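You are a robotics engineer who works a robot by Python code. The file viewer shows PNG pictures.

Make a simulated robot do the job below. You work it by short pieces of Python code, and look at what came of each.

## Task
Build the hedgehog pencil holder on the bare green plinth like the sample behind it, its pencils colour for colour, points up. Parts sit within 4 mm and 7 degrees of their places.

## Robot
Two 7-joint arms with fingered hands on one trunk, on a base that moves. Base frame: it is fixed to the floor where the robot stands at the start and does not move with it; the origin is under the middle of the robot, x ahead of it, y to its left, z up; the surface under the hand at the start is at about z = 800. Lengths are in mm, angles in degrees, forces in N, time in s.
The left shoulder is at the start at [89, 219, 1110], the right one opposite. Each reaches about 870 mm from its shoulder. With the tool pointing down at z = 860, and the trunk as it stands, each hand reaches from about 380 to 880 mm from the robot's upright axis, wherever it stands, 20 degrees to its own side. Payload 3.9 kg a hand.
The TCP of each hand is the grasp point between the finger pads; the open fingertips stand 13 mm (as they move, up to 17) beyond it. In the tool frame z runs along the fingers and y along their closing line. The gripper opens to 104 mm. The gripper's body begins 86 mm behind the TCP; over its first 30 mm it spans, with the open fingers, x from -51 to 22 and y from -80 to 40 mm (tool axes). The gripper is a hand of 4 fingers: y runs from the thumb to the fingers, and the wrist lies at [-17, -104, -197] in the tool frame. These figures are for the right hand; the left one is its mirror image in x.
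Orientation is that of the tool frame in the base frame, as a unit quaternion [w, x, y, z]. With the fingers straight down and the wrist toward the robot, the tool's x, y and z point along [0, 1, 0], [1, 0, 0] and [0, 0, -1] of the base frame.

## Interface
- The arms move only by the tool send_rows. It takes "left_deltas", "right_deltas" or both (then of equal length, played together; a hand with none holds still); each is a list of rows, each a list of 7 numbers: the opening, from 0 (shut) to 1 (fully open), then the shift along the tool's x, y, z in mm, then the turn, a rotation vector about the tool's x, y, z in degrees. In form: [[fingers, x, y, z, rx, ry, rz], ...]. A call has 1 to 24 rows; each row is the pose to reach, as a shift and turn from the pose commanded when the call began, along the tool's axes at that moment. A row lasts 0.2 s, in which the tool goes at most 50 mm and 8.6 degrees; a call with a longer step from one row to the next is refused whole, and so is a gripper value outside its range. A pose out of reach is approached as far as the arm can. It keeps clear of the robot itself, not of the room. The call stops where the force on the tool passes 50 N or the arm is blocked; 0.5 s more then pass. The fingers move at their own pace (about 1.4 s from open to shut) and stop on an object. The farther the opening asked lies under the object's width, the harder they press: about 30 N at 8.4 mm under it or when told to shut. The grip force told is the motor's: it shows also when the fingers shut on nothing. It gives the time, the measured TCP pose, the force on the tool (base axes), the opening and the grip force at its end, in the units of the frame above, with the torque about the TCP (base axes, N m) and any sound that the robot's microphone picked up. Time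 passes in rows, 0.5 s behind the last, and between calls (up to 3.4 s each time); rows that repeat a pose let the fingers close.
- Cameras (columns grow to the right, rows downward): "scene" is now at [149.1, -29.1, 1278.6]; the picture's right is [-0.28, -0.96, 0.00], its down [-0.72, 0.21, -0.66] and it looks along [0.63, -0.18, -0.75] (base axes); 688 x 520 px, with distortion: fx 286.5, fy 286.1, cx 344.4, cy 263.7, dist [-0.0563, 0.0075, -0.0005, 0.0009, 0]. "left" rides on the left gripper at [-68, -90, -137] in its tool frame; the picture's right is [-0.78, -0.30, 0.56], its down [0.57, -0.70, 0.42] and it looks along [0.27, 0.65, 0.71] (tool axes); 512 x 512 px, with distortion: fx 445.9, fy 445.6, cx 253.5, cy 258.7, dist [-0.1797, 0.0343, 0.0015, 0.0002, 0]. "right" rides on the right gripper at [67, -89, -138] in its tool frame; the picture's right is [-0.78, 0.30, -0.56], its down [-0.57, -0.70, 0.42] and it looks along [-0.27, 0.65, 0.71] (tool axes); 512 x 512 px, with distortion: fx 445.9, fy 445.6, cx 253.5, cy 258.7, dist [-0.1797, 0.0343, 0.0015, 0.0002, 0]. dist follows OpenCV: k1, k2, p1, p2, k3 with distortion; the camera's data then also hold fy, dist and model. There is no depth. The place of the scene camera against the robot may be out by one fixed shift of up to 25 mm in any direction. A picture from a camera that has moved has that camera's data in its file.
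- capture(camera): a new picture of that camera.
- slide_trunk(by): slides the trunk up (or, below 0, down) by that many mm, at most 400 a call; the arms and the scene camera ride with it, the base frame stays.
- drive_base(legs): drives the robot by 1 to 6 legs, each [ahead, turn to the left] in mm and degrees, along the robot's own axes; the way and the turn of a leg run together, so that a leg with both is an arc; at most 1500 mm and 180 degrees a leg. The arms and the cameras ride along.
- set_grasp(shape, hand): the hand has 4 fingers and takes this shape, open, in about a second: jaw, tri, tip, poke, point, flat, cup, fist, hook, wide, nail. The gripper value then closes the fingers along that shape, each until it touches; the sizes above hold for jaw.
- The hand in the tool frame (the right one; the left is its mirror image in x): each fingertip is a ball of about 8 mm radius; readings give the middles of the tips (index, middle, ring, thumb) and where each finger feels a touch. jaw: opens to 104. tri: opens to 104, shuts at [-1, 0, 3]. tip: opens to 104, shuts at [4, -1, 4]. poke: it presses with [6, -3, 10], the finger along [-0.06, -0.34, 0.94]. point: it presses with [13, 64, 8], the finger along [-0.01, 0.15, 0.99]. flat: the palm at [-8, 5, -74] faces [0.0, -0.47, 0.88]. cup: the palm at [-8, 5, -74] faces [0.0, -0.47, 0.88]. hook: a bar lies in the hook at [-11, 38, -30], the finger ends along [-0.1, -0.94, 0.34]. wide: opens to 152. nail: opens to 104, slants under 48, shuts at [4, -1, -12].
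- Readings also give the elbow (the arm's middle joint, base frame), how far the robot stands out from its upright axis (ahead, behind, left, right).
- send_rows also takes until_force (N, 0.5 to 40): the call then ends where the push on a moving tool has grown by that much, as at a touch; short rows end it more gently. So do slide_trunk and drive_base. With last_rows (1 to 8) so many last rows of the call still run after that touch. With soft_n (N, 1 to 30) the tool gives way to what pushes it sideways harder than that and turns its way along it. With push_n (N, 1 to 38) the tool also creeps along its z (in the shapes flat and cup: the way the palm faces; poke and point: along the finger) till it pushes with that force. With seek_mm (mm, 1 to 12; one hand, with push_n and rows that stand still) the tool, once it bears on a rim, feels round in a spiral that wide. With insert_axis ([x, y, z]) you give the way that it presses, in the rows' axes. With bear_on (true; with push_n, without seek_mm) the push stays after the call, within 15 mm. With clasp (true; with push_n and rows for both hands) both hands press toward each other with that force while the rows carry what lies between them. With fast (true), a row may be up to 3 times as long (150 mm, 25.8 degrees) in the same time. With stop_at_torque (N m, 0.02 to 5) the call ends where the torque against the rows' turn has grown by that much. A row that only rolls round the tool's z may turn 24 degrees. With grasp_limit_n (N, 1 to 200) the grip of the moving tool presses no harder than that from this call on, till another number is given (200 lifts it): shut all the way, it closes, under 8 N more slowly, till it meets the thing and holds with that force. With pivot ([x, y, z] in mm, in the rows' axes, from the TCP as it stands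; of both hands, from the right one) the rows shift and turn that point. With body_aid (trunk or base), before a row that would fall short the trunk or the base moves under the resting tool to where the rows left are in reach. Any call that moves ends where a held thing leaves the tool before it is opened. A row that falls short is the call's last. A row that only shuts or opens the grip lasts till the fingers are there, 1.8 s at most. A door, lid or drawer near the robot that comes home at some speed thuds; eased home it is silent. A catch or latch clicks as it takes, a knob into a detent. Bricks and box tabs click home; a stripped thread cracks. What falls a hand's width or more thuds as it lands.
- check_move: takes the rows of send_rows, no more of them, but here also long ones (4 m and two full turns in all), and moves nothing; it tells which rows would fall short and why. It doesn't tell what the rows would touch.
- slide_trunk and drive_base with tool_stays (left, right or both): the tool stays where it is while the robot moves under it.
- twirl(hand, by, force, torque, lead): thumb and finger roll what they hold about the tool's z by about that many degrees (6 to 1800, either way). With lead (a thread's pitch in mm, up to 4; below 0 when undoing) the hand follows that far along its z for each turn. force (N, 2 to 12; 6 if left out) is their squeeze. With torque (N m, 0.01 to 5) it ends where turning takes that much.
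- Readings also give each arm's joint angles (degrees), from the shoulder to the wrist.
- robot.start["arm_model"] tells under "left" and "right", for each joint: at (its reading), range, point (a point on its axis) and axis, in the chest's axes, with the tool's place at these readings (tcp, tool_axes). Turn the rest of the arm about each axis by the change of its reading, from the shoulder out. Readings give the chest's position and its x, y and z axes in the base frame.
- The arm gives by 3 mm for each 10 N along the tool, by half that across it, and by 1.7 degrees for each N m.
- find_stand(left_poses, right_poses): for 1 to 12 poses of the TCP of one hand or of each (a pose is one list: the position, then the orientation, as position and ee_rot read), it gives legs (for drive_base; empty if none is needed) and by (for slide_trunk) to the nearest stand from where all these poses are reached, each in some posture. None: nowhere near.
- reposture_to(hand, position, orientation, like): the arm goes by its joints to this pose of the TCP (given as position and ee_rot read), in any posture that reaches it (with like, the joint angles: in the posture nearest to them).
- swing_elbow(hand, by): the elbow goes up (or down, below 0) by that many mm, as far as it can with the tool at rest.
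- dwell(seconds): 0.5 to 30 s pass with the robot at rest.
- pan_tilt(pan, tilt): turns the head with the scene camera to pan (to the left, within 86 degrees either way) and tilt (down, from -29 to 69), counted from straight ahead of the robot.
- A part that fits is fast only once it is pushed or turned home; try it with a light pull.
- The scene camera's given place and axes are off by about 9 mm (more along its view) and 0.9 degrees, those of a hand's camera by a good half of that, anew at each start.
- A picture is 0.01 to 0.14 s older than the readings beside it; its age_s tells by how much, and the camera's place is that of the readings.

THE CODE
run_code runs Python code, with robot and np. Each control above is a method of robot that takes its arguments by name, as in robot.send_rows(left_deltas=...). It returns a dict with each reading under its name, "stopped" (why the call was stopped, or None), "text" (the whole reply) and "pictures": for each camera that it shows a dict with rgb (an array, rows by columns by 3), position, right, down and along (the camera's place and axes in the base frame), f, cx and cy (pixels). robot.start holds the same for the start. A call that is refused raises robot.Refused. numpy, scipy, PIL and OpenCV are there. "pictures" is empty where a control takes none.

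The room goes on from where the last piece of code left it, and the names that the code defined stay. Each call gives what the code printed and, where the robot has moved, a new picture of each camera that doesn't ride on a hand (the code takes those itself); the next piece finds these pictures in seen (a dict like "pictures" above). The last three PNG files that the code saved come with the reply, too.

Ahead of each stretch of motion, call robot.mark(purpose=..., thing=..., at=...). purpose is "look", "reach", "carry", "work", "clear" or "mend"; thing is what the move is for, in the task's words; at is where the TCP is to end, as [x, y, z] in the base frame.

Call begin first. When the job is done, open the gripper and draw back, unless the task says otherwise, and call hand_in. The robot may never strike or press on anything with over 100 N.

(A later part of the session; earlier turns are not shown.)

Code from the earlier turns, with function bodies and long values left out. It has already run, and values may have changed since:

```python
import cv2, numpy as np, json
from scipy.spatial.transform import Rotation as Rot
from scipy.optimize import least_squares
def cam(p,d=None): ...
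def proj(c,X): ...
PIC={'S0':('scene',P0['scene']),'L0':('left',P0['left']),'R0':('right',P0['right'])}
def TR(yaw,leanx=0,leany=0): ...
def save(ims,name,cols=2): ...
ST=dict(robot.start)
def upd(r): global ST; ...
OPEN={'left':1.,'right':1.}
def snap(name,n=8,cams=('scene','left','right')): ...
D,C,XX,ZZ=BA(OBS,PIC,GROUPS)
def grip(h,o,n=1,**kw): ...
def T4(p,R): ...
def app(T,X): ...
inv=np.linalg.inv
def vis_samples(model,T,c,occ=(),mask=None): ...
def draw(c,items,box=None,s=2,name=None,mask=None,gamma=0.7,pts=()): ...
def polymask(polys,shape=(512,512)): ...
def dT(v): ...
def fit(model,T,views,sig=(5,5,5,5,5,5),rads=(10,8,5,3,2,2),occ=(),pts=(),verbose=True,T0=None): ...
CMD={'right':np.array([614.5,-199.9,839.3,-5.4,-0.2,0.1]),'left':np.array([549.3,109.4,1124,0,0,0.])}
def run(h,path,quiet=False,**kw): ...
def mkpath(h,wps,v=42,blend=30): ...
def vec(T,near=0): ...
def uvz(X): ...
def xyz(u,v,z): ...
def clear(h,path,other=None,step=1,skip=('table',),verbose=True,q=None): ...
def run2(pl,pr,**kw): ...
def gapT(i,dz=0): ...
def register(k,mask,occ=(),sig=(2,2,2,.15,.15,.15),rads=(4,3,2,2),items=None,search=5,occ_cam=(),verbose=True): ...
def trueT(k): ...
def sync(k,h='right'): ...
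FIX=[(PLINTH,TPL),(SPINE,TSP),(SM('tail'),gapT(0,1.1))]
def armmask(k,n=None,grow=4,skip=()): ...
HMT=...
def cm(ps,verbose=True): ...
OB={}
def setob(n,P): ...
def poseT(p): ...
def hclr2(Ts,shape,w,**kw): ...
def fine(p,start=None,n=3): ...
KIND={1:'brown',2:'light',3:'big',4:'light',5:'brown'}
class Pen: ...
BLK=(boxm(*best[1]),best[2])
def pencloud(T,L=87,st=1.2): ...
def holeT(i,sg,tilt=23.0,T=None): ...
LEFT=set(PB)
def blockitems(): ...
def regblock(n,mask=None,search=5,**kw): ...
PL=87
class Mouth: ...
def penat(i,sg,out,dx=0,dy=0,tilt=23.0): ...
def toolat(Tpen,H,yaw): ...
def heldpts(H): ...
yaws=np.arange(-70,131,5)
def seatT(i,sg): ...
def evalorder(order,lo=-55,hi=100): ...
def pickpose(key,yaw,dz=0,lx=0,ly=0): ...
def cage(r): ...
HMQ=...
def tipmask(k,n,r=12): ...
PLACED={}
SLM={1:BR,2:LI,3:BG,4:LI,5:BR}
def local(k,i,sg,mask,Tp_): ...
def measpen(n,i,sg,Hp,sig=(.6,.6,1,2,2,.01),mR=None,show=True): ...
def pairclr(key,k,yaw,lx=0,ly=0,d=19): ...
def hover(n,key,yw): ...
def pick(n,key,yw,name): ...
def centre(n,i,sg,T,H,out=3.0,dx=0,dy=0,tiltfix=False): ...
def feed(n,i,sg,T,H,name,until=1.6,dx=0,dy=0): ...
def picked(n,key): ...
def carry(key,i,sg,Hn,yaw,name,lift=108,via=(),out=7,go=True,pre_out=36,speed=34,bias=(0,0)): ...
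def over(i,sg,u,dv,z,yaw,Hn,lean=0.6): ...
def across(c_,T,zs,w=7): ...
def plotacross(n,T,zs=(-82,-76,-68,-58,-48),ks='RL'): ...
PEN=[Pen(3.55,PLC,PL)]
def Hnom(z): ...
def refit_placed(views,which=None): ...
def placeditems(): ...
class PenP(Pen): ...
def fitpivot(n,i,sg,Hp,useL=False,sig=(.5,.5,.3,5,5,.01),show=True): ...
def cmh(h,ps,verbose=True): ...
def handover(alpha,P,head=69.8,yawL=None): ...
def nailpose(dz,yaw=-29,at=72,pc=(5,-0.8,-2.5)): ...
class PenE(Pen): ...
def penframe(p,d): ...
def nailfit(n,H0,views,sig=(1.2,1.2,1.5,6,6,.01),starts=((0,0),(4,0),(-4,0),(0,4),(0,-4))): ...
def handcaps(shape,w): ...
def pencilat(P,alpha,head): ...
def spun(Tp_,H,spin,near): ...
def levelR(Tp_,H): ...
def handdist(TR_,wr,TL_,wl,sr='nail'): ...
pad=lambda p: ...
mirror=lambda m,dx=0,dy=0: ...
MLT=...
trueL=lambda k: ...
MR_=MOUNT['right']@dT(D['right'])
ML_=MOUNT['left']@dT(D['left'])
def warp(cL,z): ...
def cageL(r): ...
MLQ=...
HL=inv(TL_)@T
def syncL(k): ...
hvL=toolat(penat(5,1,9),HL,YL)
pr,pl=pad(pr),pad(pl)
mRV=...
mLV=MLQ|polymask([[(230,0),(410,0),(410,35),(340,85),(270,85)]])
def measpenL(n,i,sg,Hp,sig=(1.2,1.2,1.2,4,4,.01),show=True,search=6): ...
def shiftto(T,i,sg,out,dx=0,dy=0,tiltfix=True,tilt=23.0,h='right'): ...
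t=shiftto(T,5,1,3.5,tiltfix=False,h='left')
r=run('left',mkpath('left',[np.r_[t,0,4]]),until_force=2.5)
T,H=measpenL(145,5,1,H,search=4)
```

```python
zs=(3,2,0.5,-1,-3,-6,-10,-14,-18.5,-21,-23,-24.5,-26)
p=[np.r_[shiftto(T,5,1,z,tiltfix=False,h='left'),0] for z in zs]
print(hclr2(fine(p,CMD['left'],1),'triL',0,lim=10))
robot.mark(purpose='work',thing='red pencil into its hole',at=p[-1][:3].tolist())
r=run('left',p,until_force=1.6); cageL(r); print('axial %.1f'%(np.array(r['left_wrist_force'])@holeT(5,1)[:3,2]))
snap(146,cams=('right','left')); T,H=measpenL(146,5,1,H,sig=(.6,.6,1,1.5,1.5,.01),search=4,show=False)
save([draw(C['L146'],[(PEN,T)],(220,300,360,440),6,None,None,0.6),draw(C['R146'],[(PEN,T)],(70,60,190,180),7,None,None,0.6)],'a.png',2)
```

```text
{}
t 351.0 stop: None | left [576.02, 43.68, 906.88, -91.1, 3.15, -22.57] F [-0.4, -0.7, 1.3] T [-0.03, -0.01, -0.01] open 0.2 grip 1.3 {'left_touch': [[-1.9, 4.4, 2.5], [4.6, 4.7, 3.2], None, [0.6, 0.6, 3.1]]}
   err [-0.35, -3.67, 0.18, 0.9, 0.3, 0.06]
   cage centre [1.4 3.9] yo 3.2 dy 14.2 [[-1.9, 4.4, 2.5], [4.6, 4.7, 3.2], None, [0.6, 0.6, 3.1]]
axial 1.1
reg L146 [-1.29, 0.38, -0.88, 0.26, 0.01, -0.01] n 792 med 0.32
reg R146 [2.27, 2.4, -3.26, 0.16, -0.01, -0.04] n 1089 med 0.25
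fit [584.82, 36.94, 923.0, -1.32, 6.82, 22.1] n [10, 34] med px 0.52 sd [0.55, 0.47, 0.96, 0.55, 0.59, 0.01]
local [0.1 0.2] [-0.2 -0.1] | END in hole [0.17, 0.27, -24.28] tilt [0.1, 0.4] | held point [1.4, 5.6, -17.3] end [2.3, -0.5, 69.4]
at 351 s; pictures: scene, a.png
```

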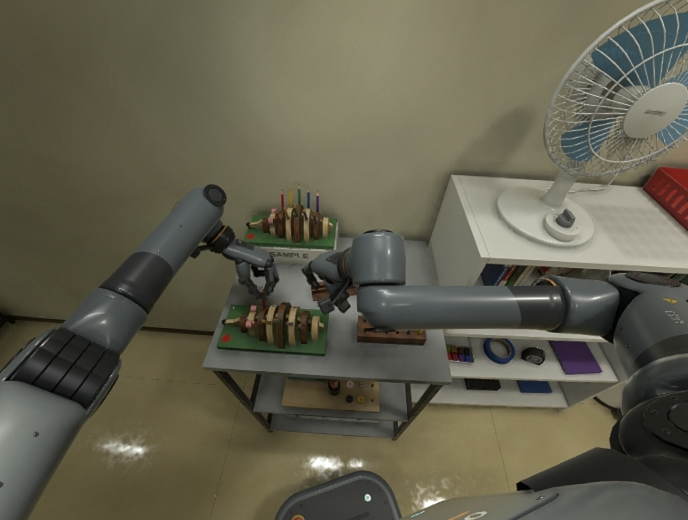

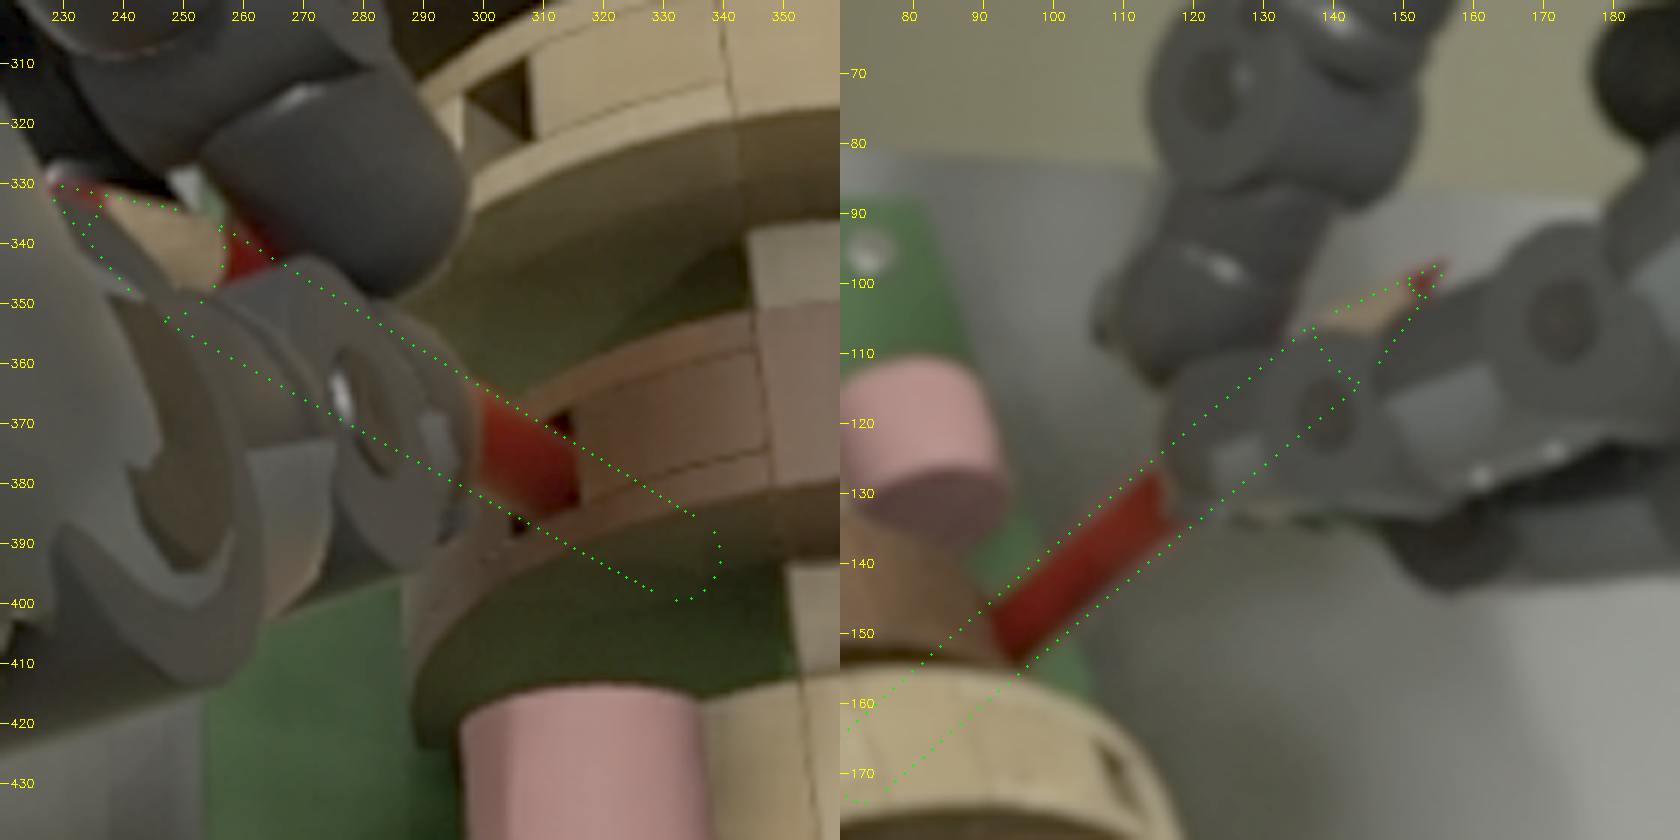

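```python
PLACED[(5,1)]=seatT(5,1)@dT(np.array([1.8,0,0,0,1.5,0.])); setob('n5+1',pencloud(PLACED[(5,1)],60))
PARK=np.r_[xyz(88,200,975),-76,-22,0]
cV=dict(C['L146']); Tc=poseT(PARK)@ML_; cV['t'],cV['R']=Tc[:3,3],Tc[:3,:3]; print(uvz(Tc[:3,3]).round())
for i in (1,2,3,4):
    e=app(inv(holeT(i,1)),Tc[:3,3]); print(i,proj(cV,app(holeT(i,1),[[0,0,0],[0,0,60]])).round().tolist(),'az %.0f dist %.0f'%(np.degrees(np.arctan2(-e[0],e[1])),np.linalg.norm(e)),'mouth pts',len(vis_samples([Mouth(KIND[i],1)],gapT(i,1.2),cV,[it for it in FIX if np.linalg.norm(it[1][:3,3]-gapT(i,1.2)[:3,3])>2]+placeditems(),MLT)[0]))
print('near red px',proj(cV,seatT(5,-1)[:3,3]).round())
keys=sorted(LEFT); CL={(a,b):np.array([pairclr(a,b,y,d=20)[0] for y in yaws]) for a in keys for b in keys if a!=b and abs(a[1]-b[1])<=2}
evalorder([(1,4),(1,5),(0,4),(0,5)],-55,50)
Hn=Hnom(-16.3); cmh('left',[PARK])
for i,y in ((3,0),(1,10),(2,-15),(4,-3)):
    ps=[toolat(penat(i,1,z),Hn,y) for z in (30,-28)]; print(i,ps[0].round()); cm([pickpose((1,4),-22,110)]+ps)
```

```text
[ -38.  270. 1071.]
1 [[529.0, 126.0], [473.0, 81.0]] az 21 dist 409 mouth pts 0
2 [[524.0, 130.0], [464.0, 82.0]] az 22 dist 382 mouth pts 0
3 [[519.0, 138.0], [455.0, 87.0]] az 23 dist 355 mouth pts 0
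4 [[526.0, 170.0], [460.0, 117.0]] az 26 dist 340 mouth pts 0
near red px [[621.  95.]]
(1, 4) green []
(1, 5) purple [(-50, 3.3), (20, 4.4), (25, 6.1), (30, 7.6), (35, 9.0), (40, 10.4), (45, 10.8), (50, 10.6)]
(0, 4) blue [(-45, 3.1), (-40, 4.1), (-35, 5.2), (-30, 6.3), (-25, 5.0), (-20, 3.3), (15, 3.1), (20, 5.5), (25, 4.0)]
(0, 5) yellow [(-55, 30.0), (-50, 30.0), (-45, 30.0), (-40, 30.0), (-35, 30.0), (-30, 30.0), (-25, 29.9), (-20, 28.0), (-15, 26.3), (-10, 24.7), (-5, 23.1), (0, 20.9), (5, 19.1), (10, 17.7), (15, 16.7), (20, 16.4), (25, 16.6), (30, 17.4), (35, 18.7), (40, 20.5), (45, 20.0), (50, 19.0)]
    left every row is in reach
3 [579. -15. 982.  -0.  19.   8.]
    every row is in reach
1 [560. -62. 960.  10.  17.  12.]
    every row is in reach
2 [570. -37. 972. -15.  20.   2.]
    every row is in reach
4 [587.   9. 972.  -3.  19.   7.]
    every row is in reach
at 351 s; pictures: scene
```

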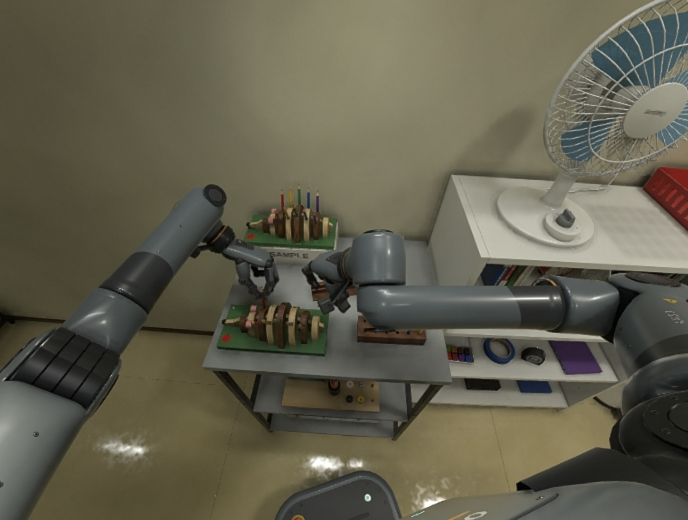

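```python
def parkfor(cp,px):
    def mk(a): R=TR(a[0],a[1],0); return np.r_[cp-R@ML_[:3,3],a[0],a[1],0]
    def f(a):
        Tc=poseT(mk(a))@ML_; c2=dict(cV,t=Tc[:3,3],R=Tc[:3,:3]); return proj(c2,holeT(3,1)[:3,3])[0]-px
    return mk(least_squares(f,[-100,-20]).x)
PARK=parkfor(xyz(-32,262,1060),(385,215)); print(PARK.round(1),uvz(PARK[:3]).round())
Tc=poseT(PARK)@ML_; cV['t'],cV['R']=Tc[:3,3],Tc[:3,:3]
for i in (1,2,3,4):
    e=app(inv(holeT(i,1)),Tc[:3,3]); print(i,proj(cV,app(holeT(i,1),[[0,0,0],[0,0,60]])).round().tolist(),'az %.0f dist %.0f'%(np.degrees(np.arctan2(-e[0],e[1])),np.linalg.norm(e)))
print('near red px',proj(cV,seatT(5,-1)[:3,3]).round())
syncL('L146'); sync('R146'); cl_=CMD['left'].copy(); ax=holeT(5,1)[:3,2]
OPEN['left']=0.1
pl=mkpath('left',[np.r_[cl_+np.r_[ax*14,0,0,0],0.1,9],np.r_[cl_+np.r_[ax*55,0,0,0],0.1,25],np.r_[PARK,0.1]],blend=[3,20])
key=(1,5); yw=-50; h0=pickpose(key,yw,33)
OPEN['right']=1.0; pr=mkpath('right',[np.r_[h0+np.r_[0,0,40,0,0,0],0.1],np.r_[h0,0.1,20]],blend=25); OPEN['right']=0.4
print(len(pl),len(pr)); n_=max(len(pr),len(pl)); pr,pl=pad(pr),pad(pl)
print(hclr2(fine(pl,CMD['left'])[10:],'triL',11,lim=20),hclr2(fine(pr),'tri',30,lim=20),hclr2([poseT(CMD['right'])],'tri',104,lim=25),handdist(poseT(CMD['right']),104,poseT(cl_),11,'tri'))
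o=clear('right',pr); clear('left',pl,other=o); print(cmh('right',pr),cmh('left',pl))
```

```text
[638.4 150.6 966.1 -98.  -22.8   0. ] [ 59. 148. 966.]
1 [[392.0, 203.0], [333.0, 170.0]] az 20 dist 396
2 [[388.0, 208.0], [325.0, 172.0]] az 21 dist 368
3 [[385.0, 215.0], [317.0, 177.0]] az 22 dist 342
4 [[398.0, 243.0], [326.0, 204.0]] az 25 dist 326
near red px [[471. 156.]]
syncL [0.69, -3.8, 1.13, 0.75, 0.04, -0.04]
sync [0.1, 0.33, 1.82, 0.09, -0.55, 0.02]
9 12
{} {'p04:thumbtip': 10.4, 'p05:thumbtip': 12.2, 'p15:midtip': 17.6, 'p04:thumb': 18.7, 'p14:thumbtip': 18.8, 'p15:idxtip': 18.4} {} (np.float64(69.5), 'idx', 'idx')
right ik err 0.0 q [-11.5  19.6 -18.3 125.2 -19.8 -94.5  66.8] elbow [  36.6 -310.5  997.8] {'shelf': (34, 'ring', 11), 'block': (8, 'thumbtip', 11)}
left ik err 0.0 q [ 54.8  34.2 -30.8  47.8 111.1 -88.6 -87. ] elbow [ 331.9  329.4 1167.1] {}
    right every row is in reach
    left every row is in reach
True True
at 351 s; pictures: scene
```

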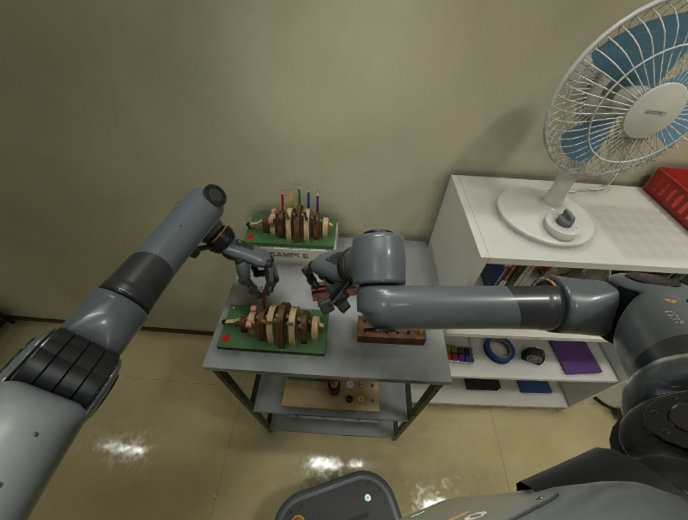

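```python
PARK=parkfor(xyz(-42,290,1068),(385,215)); print(PARK.round(1),uvz(PARK[:3]).round())
print([handdist(poseT(toolat(penat(4,1,z),Hn,-3)),0,poseT(PARK),11,'tri') for z in (50,20,-28)])
pl=mkpath('left',[np.r_[cl_+np.r_[ax*14,0,0,0],0.1,9],np.r_[cl_+np.r_[ax*55,0,0,0],0.1,25],np.r_[PARK,0.1]],blend=[3,20]); pl=pad(pl)
if cmh('left',pl):
    robot.mark(purpose='clear',thing='red pencil',at=PARK[:3].tolist())
    grip('left',0.1)
    robot.mark(purpose='reach',thing='purple pencil',at=h0[:3].tolist())
    r=upd(robot.set_grasp(shape='tri',hand='right')); OPEN['right']=1.0
    r=run2(pl,pr,grasp_limit_n=200); print(ST['right_fingertips'])
    MLH=MLT
    snap(147); regblock(147,HMT); print(vec(trueT('R147'),yw).round(2),CMD['right'].round(2))
    register('L147',armmask('L147',grow=1)|MLH,items=FIX,search=6,occ=placeditems(),sig=(4,4,4,.3,.3,.3))
    save([draw(C['R147'],blockitems(),(60,220,350,510),3,None,HMT,gamma=0.6),draw(C['L147'],placeditems()+FIX,(290,110,510,330),4,None,MLH,gamma=0.6)],'a.png',2)
```

```text
[640.3 179.  976.9 -97.2 -24.    0. ] [ 51. 176. 977.]
[(np.float64(126.0), 'idx', 'mid'), (np.float64(124.4), 'idx', 'mid'), (np.float64(120.4), 'cam', 'idx')]
    left every row is in reach
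t 351.9 stop: None | left [576.01, 42.12, 906.55, -91.05, 3.24, -22.62] F [-0.5, -0.5, 0.0] T [-0.02, 0.0, 0.04] open 10.9 grip 0.1 {'left_mean force': [0.49, 0.16, 0.32]}
[[-7.5, 13.6, 4.0], [10.7, 12.1, 2.9], [29.7, -7.0, -54.1], [0.3, -13.3, 3.2]]
t 355.7 stop: None | left [638.12, 177.16, 975.93, -97.67, -23.85, 0.32] F [-0.7, -0.1, -0.3] T [0.0, -0.01, 0.01] open 11.1 grip 0.0 {}
   err [-2.17, -1.81, -0.98, -0.45, 0.16, 0.32]
t 355.7 stop: None | right [436.61, -302.65, 907.37, -49.98, -0.41, -0.43] F [-0.1, 0.2, 0.3] T [-0.01, 0.0, 0.02] open 10.5 grip 0.0 {}
   err [0.79, -0.26, -2.55, 0.02, -0.41, -0.43]
[[8.0, 13.8, 3.1], [-11.4, 12.1, 3.9], [-30.3, -6.6, -53.2], [-0.4, -14.1, 3.5]]
reg R147 [0.94, -1.58, -3.19, 0.11, -0.0, -0.05] n 549 med 0.23
[ 437.3 -301.5  910.9  -49.9   -0.5   -0.4] [ 435.8 -302.4  909.9  -50.     0.     0. ]
reg L147 [0.14, 1.7, -1.82, 0.26, -0.07, 0.18] n 887 med 0.24
at 356 s; pictures: scene, a.png
```

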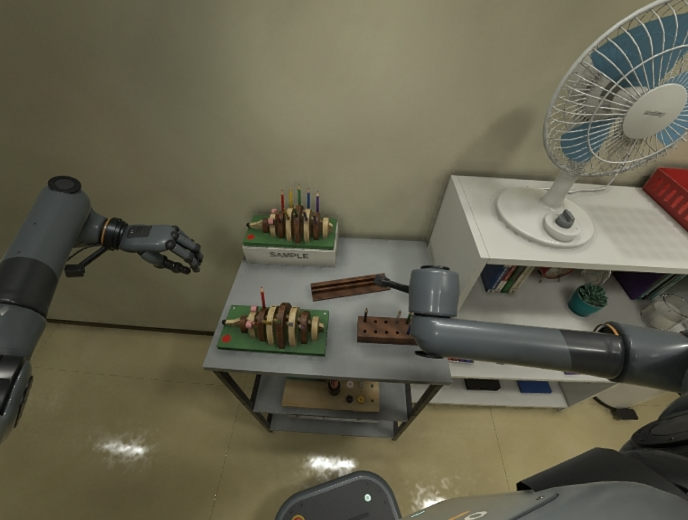

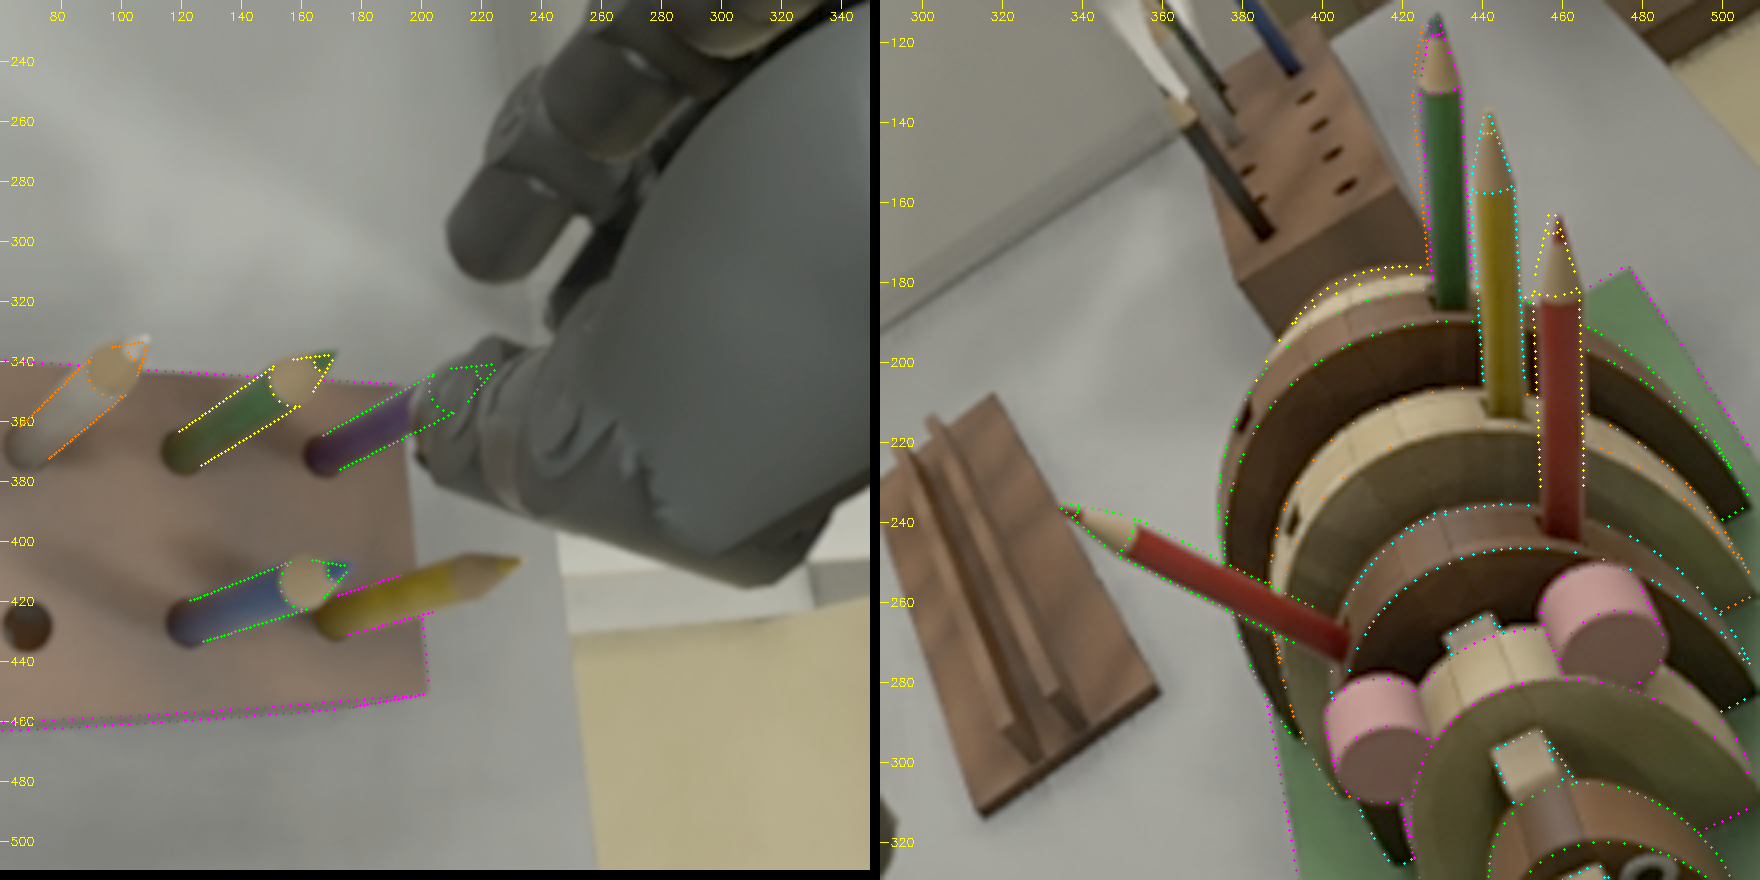

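```python
r=pick(147,key,yw,'purple pencil')
Hn=picked(148,key)
carry(key,1,1,Hn,0,'purple pencil',lift=112,pre_out=36,go=False,out=8.5)
```

```text
sync [1.48, 0.87, 1.01, 0.12, -0.48, -0.43]
4 {'p15:midtip': 3.4, 'p15:idxtip': 4.3, 'p15:thumbtip': 4.5, 'p04:thumb': 3.2, 'p05:thumb': 4.2, 'p04:thumbtip': 5.0, 'p05:thumbtip': 4.7}
t 357.4 stop: None | right [436.88, -302.84, 874.39, -49.98, 0.21, 0.35] F [-0.4, -0.4, -0.5] T [-0.02, 0.02, -0.05] open 9.4 grip 0.1 {}
   err [1.06, -0.45, -2.53, 0.02, 0.21, 0.35]
t 358.3 stop: None | right [436.96, -302.65, 874.82, -49.95, 0.2, 0.41] F [-0.2, -0.2, -0.6] T [0.01, -0.04, -0.01] open 1.2 grip 1.8 {'right_mean force': [-0.01, -0.1, 0.29], 'right_touch': [None, [-5.7, 3.4, 4.0], None, [-2.2, -0.7, 2.8]]}
[[6.9, 7.2, 3.1], [-11.7, 8.0, 4.3], [-30.0, -7.9, -55.3], [1.2, -8.3, 2.8]]
   touches [None, [-5.7, 3.4, 4.0], None, [-2.2, -0.7, 2.8]]
reg R148 [0.9, -1.48, -2.91, 0.07, 0.02, -0.03] n 513 med 0.27
pencil point in tool [ -3.4   1.6 -15.5]
16 {'brownR:held': 9.6}
at 358 s; pictures: scene, a.png
```

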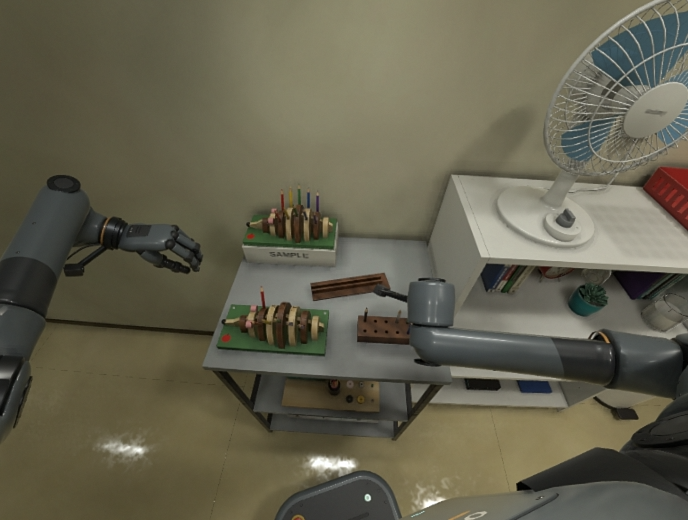

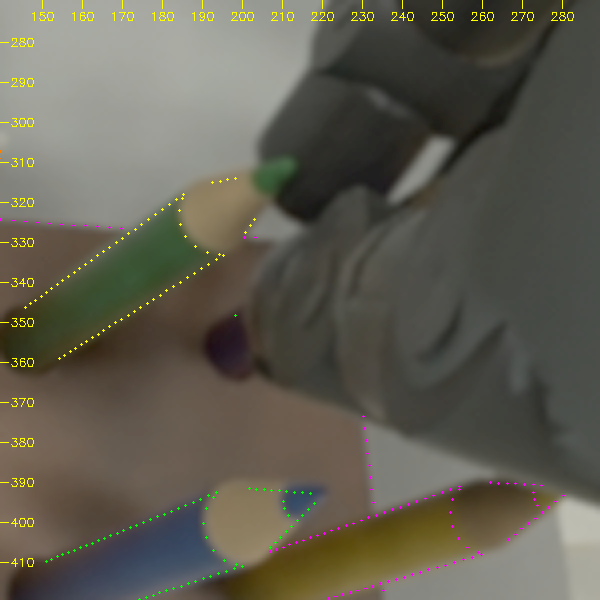

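```python
g=CMD['right'].copy(); robot.mark(purpose='carry',thing='purple pencil',at=toolat(penat(1,1,8.5),Hn,0)[:3].tolist())
off=poseT(g)[:3,0]*-1.2
r=run('right',mkpath('right',[np.r_[g+np.r_[off+[0,0,15],0,0,0],0,5]])); cage(r); print(ST['right_fingertips'])
```

```text
t 359.6 stop: None | right [436.77, -304.13, 890.12, -49.86, 0.19, 0.42] F [-0.2, -0.5, -0.4] T [0.01, -0.01, 0.01] open 0.9 grip 1.4 {'right_touch': [None, [-5.4, 3.7, 3.1], None, [-2.0, -1.1, 3.7]]}
   err [1.87, -0.98, -1.79, 0.14, 0.19, 0.42]
   touches [None, [-5.4, 3.7, 3.1], None, [-2.0, -1.1, 3.7]]
[[6.7, 6.4, 2.9], [-11.7, 8.0, 4.3], [-30.0, -6.5, -57.0], [1.2, -8.3, 2.8]]
at 360 s; pictures: scene
```

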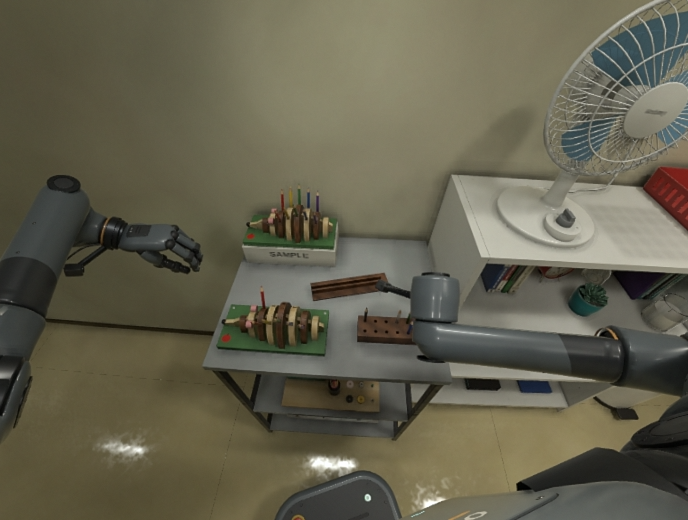

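```python
r=run('right',mkpath('right',[np.r_[CMD['right']+np.r_[0,0,7,0,0,0],0,3]]),grasp_limit_n=2.1); cage(r); print(ST['right_fingertips'])
```

```text
t 360.5 stop: None | right [436.04, -303.4, 896.94, -49.91, 0.18, 0.34] F [-0.7, -0.5, -0.5] T [0.0, -0.02, -0.04] open 0.0 grip 1.8 {'right_touch': [None, [-6.2, 3.7, 4.1], None, [-2.5, -0.5, 3.3]]}
   err [1.14, -0.24, -1.97, 0.09, 0.18, 0.34]
   touches [None, [-6.2, 3.7, 4.1], None, [-2.5, -0.5, 3.3]]
[[6.7, 6.4, 2.9], [-11.7, 8.0, 4.3], [-30.0, -6.5, -57.0], [-0.4, -8.3, 2.9]]
at 361 s; pictures: scene
```

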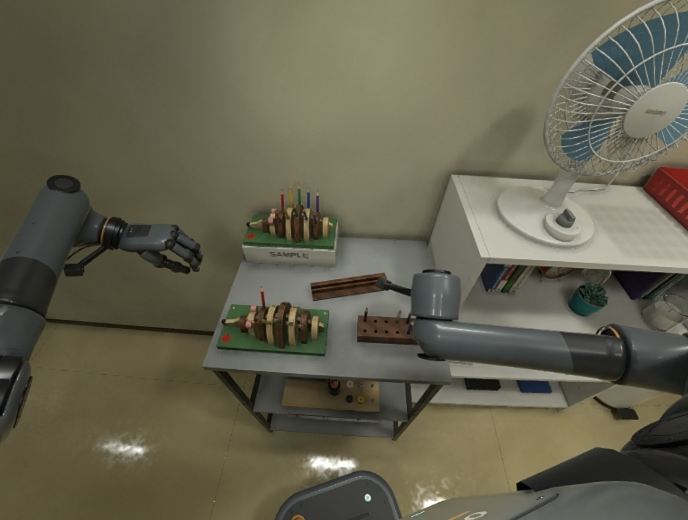

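```python
def carry2(key,i,sg,Hn,yaw,name,top,via=(),out=8.5,pre_out=36,speed=32,bias=(0,0),slow=None,go=True):
    g=CMD['right'].copy(); hv=toolat(penat(i,sg,out,*bias),Hn,yaw); pre=toolat(penat(i,sg,pre_out,*bias),Hn,yaw); slow=30 if slow is None else slow
    tp=g.copy(); tp[2]=top
    wps=[np.r_[g+np.r_[0,0,slow,0,0,0],0,11],np.r_[tp,0,28]]+[np.r_[v,0,speed] for v in via]+[np.r_[pre,0,speed],np.r_[hv,0,13]]
    p=mkpath('right',wps,blend=[3,18]+[22]*(len(via)+1)); sk=('p%d%d'%key,); F=[f for f in fine(p) if f[2,3]>918]
    print(len(p),hclr2(F,'tri',0,lim=14,extra=heldpts(Hn),skip=sk))
    if not go or not cm(p[::1 if len(p)<=24 else 2]): return None
    robot.mark(purpose='carry',thing=name,at=hv[:3].tolist()); LEFT.discard(key); OB.pop(sk[0],None)
    r=run('right',p); cage(r); return r
Hn=T4([-2.8,3.8,-15.5],Hn[:3,:3])
r=carry2(key,1,1,Hn,0,'purple pencil',992,slow=10)
if r and not r['stopped']:
    snap(149,cams=('right','left')); save([cv2.resize(C[k]['rgb'],None,fx=1.7,fy=1.7,interpolation=cv2.INTER_CUBIC) for k in ('R149','L149')],'a.png',2)
```

```text
15 {'brownR:held': 9.6}
    every row is in reach
t 363.9 stop: None | right [554.61, -57.87, 938.93, 0.04, 18.83, 8.64] F [-0.1, -0.4, 0.8] T [0.01, 0.01, -0.02] open 0.0 grip 1.8 {'right_touch': [None, [-5.8, 3.7, 4.1], None, [-2.0, -0.9, 2.7]]}
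   err [1.02, -0.23, -1.41, 0.04, 0.28, 0.39]
   touches [None, [-5.8, 3.7, 4.1], None, [-2.0, -0.9, 2.7]]
at 364 s; pictures: scene, a.png
```

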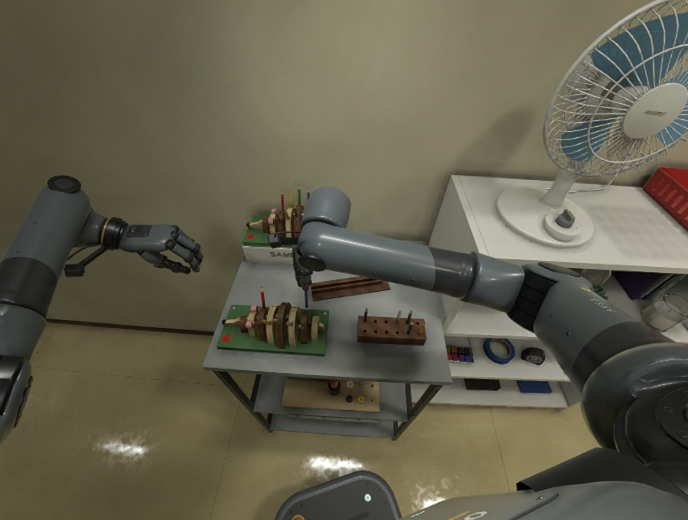

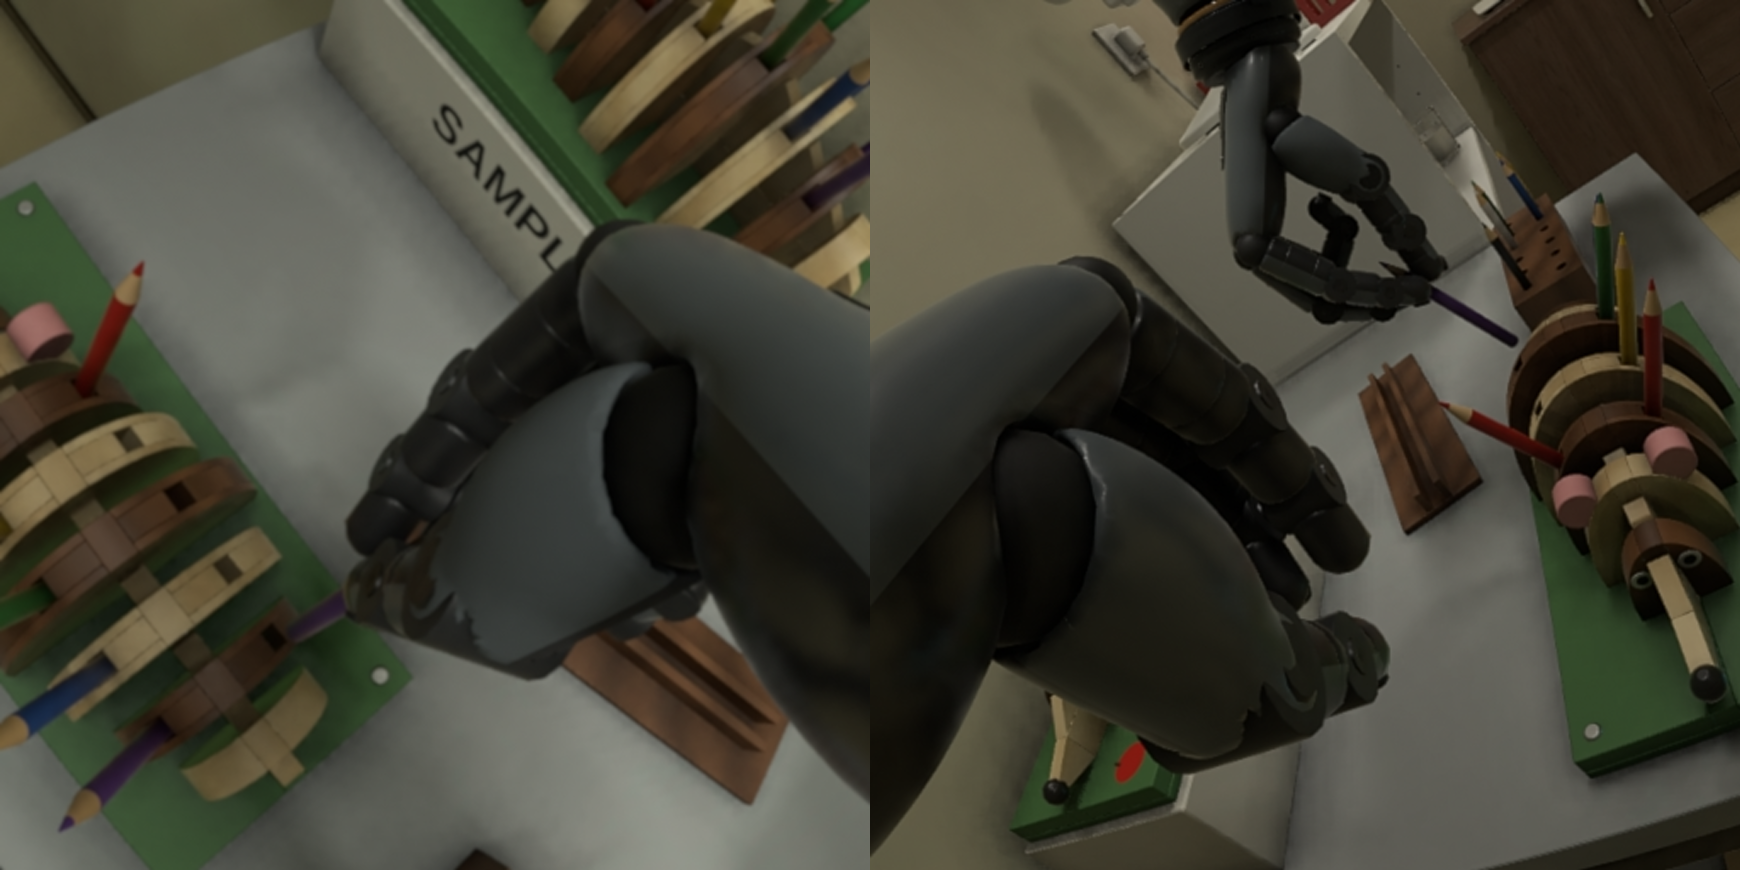

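```python
def measpen(n,i,sg,Hp,sig=(1.2,1.2,1.2,4,4,.01),mR=None,show=True,same=False):
    mR=HMQ if mR is None else mR; R_,L_='R%s'%n,'L%s'%n
    for k in (R_,L_): C[k]=cam(PIC[k][1],D[PIC[k][0]])
    Hc=inv(MR_)@Hp
    register(R_,mR,items=FIX+blockitems(),occ=placeditems(),occ_cam=[(PEN,Hc)],search=5,sig=(3,3,3,.25,.25,.25))
    T0=trueT(R_)@Hp; mL=tipmask(L_,n)|MLH
    register(L_,mL|armmask(L_,grow=1),items=FIX+[BLK],occ=placeditems()+[(PEN,T0)],search=3,sig=(3,3,3,.3,.3,.3))
    t0=C[R_]['t'].copy(); a=local(R_,i,sg,mR,T0)
    if same or (sg>0 and i<3): C[L_]=dict(C[L_],t=C[L_]['t']+C[R_]['t']-t0); b=None
    else: b=local(L_,i,sg,mL,T0)
    T0=trueT(R_)@Hp; measpen.views=[(C[R_],mR),(C[L_],mL)]
    T=fit(PEN,T0,measpen.views,sig=sig,rads=(6,4,3,2,2),occ=FIX+placeditems())
    E=inv(holeT(i,sg))@T; H=inv(trueT(R_))@T
    print('local',np.round(a,2),None if b is None else np.round(b,2),'| END in hole',app(E,[0,0,-PL]).round(2).tolist(),'tilt',np.degrees(E[:2,2]).round(1).tolist(),'| held point',H[:3,3].round(1).tolist(),'end',app(H,[0,0,-PL]).round(1).tolist())
    if show:
        ims=[]
        for (c_,m),w,s,z in zip(measpen.views,(32,56),(14,8),(10,40)):
            u=proj(c_,app(holeT(i,sg),[0,0,z]))[0].astype(int)
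            ims.append(draw(c_,[(PEN,T),([Mouth(KIND[i],sg)],gapT(i,1.2))]+FIX,(u[0]-w,u[1]-w,u[0]+w,u[1]+w),s,None,m,gamma=0.5))
        save(ims,'b.png',2); plotacross(n,T)
    return T,H
T,H=measpen(149,1,1,Hn,sig=(1.2,1.2,1.5,6,6,.01),show=False); T,H=measpen(149,1,1,H); fitpivot(149,1,1,H,show=False);
```

```text
reg R149 [1.67, 1.31, -3.06, 0.02, 0.03, -0.09] n 1145 med 0.17
reg L149 [0.3, 1.36, -1.8, 0.19, -0.09, 0.12] n 1275 med 0.20
fit [561.2, -64.07, 954.71, 90.64, 19.73, -7.23] n [45, 94] med px 0.24 sd [0.91, 0.38, 0.52, 0.37, 0.74, 0.01]
local [-0.3 -0. ] None | END in hole [2.3, -2.62, 9.77] tilt [-2.0, 0.4] | held point [-2.8, 3.3, -15.3] end [-5.0, 1.8, 71.7]
reg R149 [1.67, 1.32, -3.06, 0.02, 0.03, -0.09] n 1146 med 0.17
reg L149 [0.3, 1.36, -1.8, 0.19, -0.09, 0.12] n 1275 med 0.20
fit [561.11, -64.02, 954.7, 90.66, 19.65, -7.19] n [45, 94] med px 0.24 sd [0.9, 0.38, 0.5, 0.37, 0.73, 0.01]
local [-0.3 -0. ] None | END in hole [2.34, -2.64, 9.72] tilt [-2.1, 0.5] | held point [-2.8, 3.2, -15.3] end [-5.0, 1.9, 71.7]
score 24 med 0.39 END in hole [2.53, -2.6, 9.72] tilt [-2.3, 0.4] | pinch [-3.3, 2.9, 5.2] end [-5.1, 2.0, 71.7]
at 364 s; pictures: b.png, a.png
```

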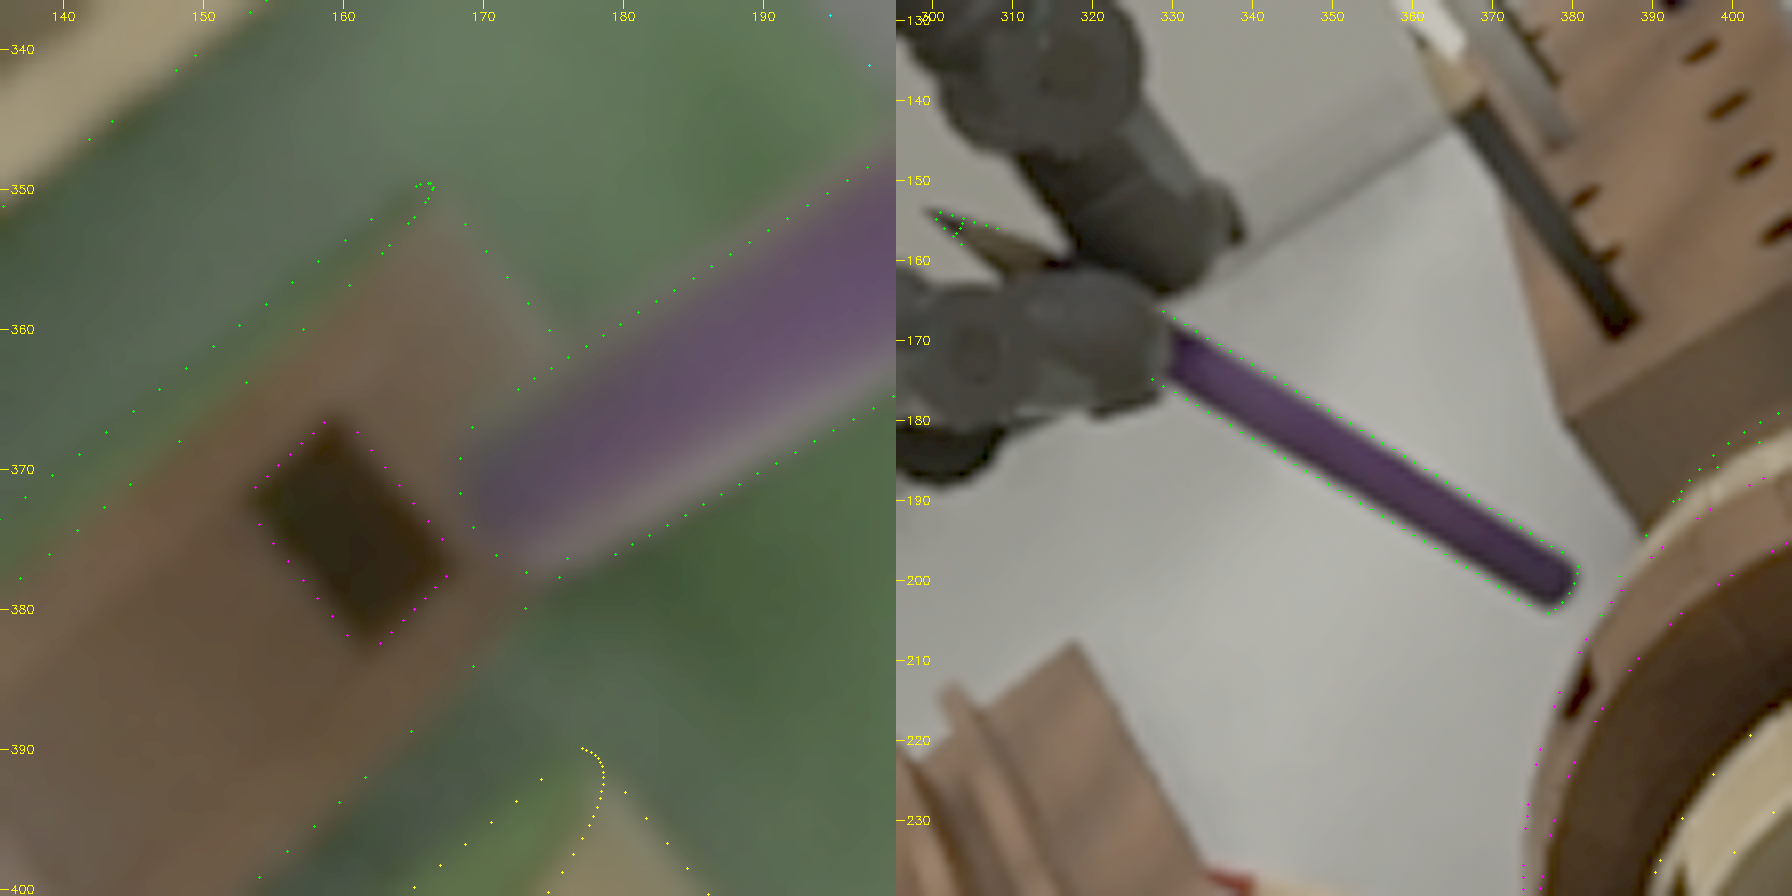

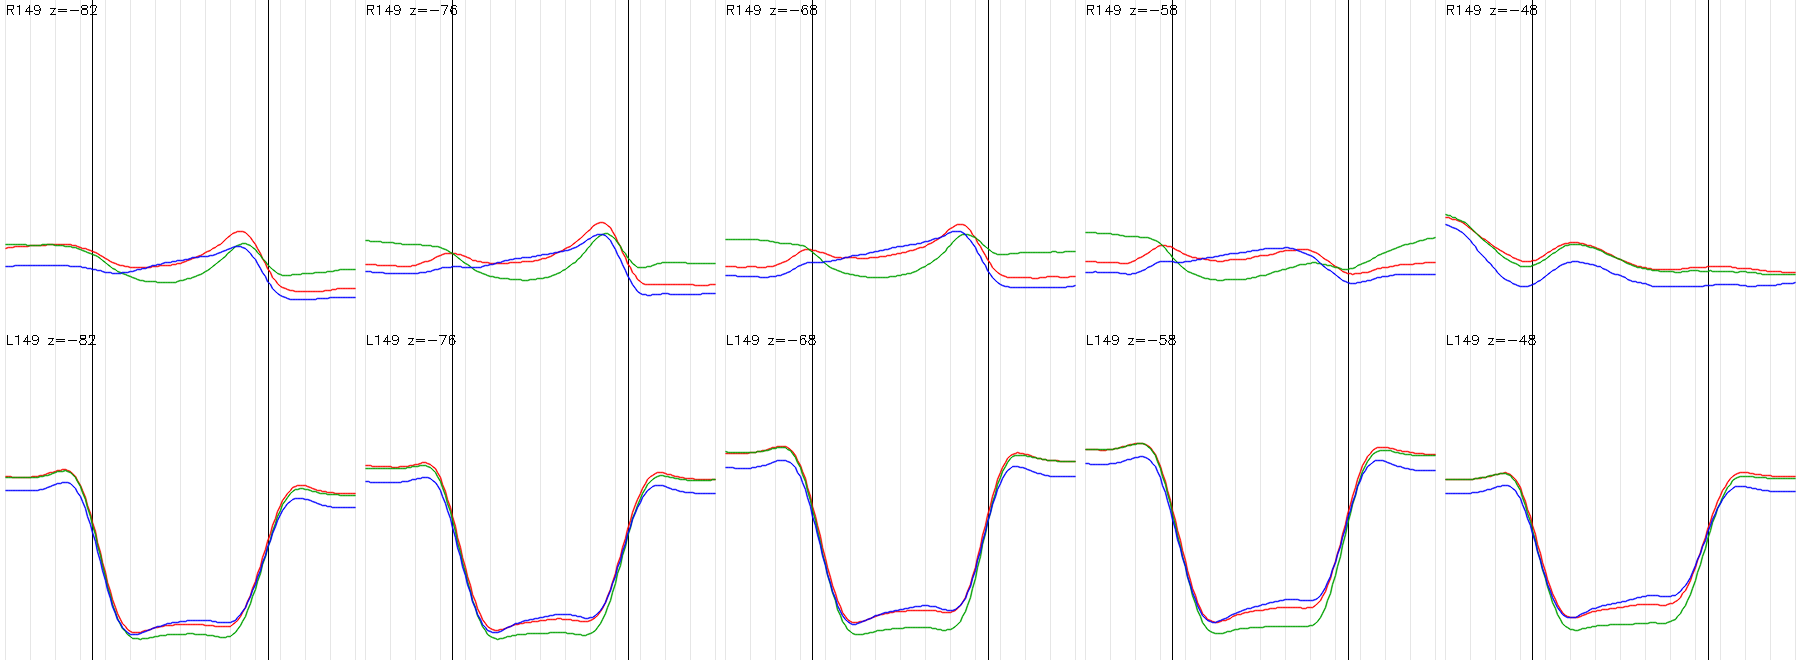

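```python
T,H=centre(150,1,1,T,H,out=3.5,tiltfix=True); fitpivot(150,1,1,H,show=False);
```

```text
[-1.3  2.7 -5.6 -0.5  1.9  1.1]
t 364.7 stop: None | right [554.94, -55.22, 933.95, -0.21, 20.42, 9.64] F [0.8, -0.5, -0.6] T [0.03, 0.01, -0.02] open 0.0 grip 2.2 {'right_touch': [None, [-6.3, 4.5, 4.3], None, [-2.6, -0.4, 2.7]]}
   err [2.62, -0.24, -0.75, 0.27, -0.02, 0.27]
   touches [None, [-6.3, 4.5, 4.3], None, [-2.6, -0.4, 2.7]]
reg R150 [0.83, 2.18, -2.31, -0.01, -0.11, -0.06] n 1093 med 0.19
reg L150 [0.33, 1.42, -1.8, 0.19, -0.11, 0.14] n 1275 med 0.20
fit [560.71, -61.55, 948.14, 90.31, 21.29, -8.63] n [45, 84] med px 0.22 sd [0.95, 0.4, 0.7, 0.39, 0.76, 0.01]
local [-0.4 -0. ] None | END in hole [0.71, 0.72, 3.14] tilt [-0.1, -0.3] | held point [-3.1, 3.2, -15.3] end [-4.9, 1.8, 71.7]
score 24 med 0.40 END in hole [0.74, 0.9, 3.13] tilt [-0.1, -0.6] | pinch [-3.6, 2.8, 5.2] end [-4.7, 1.9, 71.7]
at 365 s; pictures: scene, b.png, a.png
```

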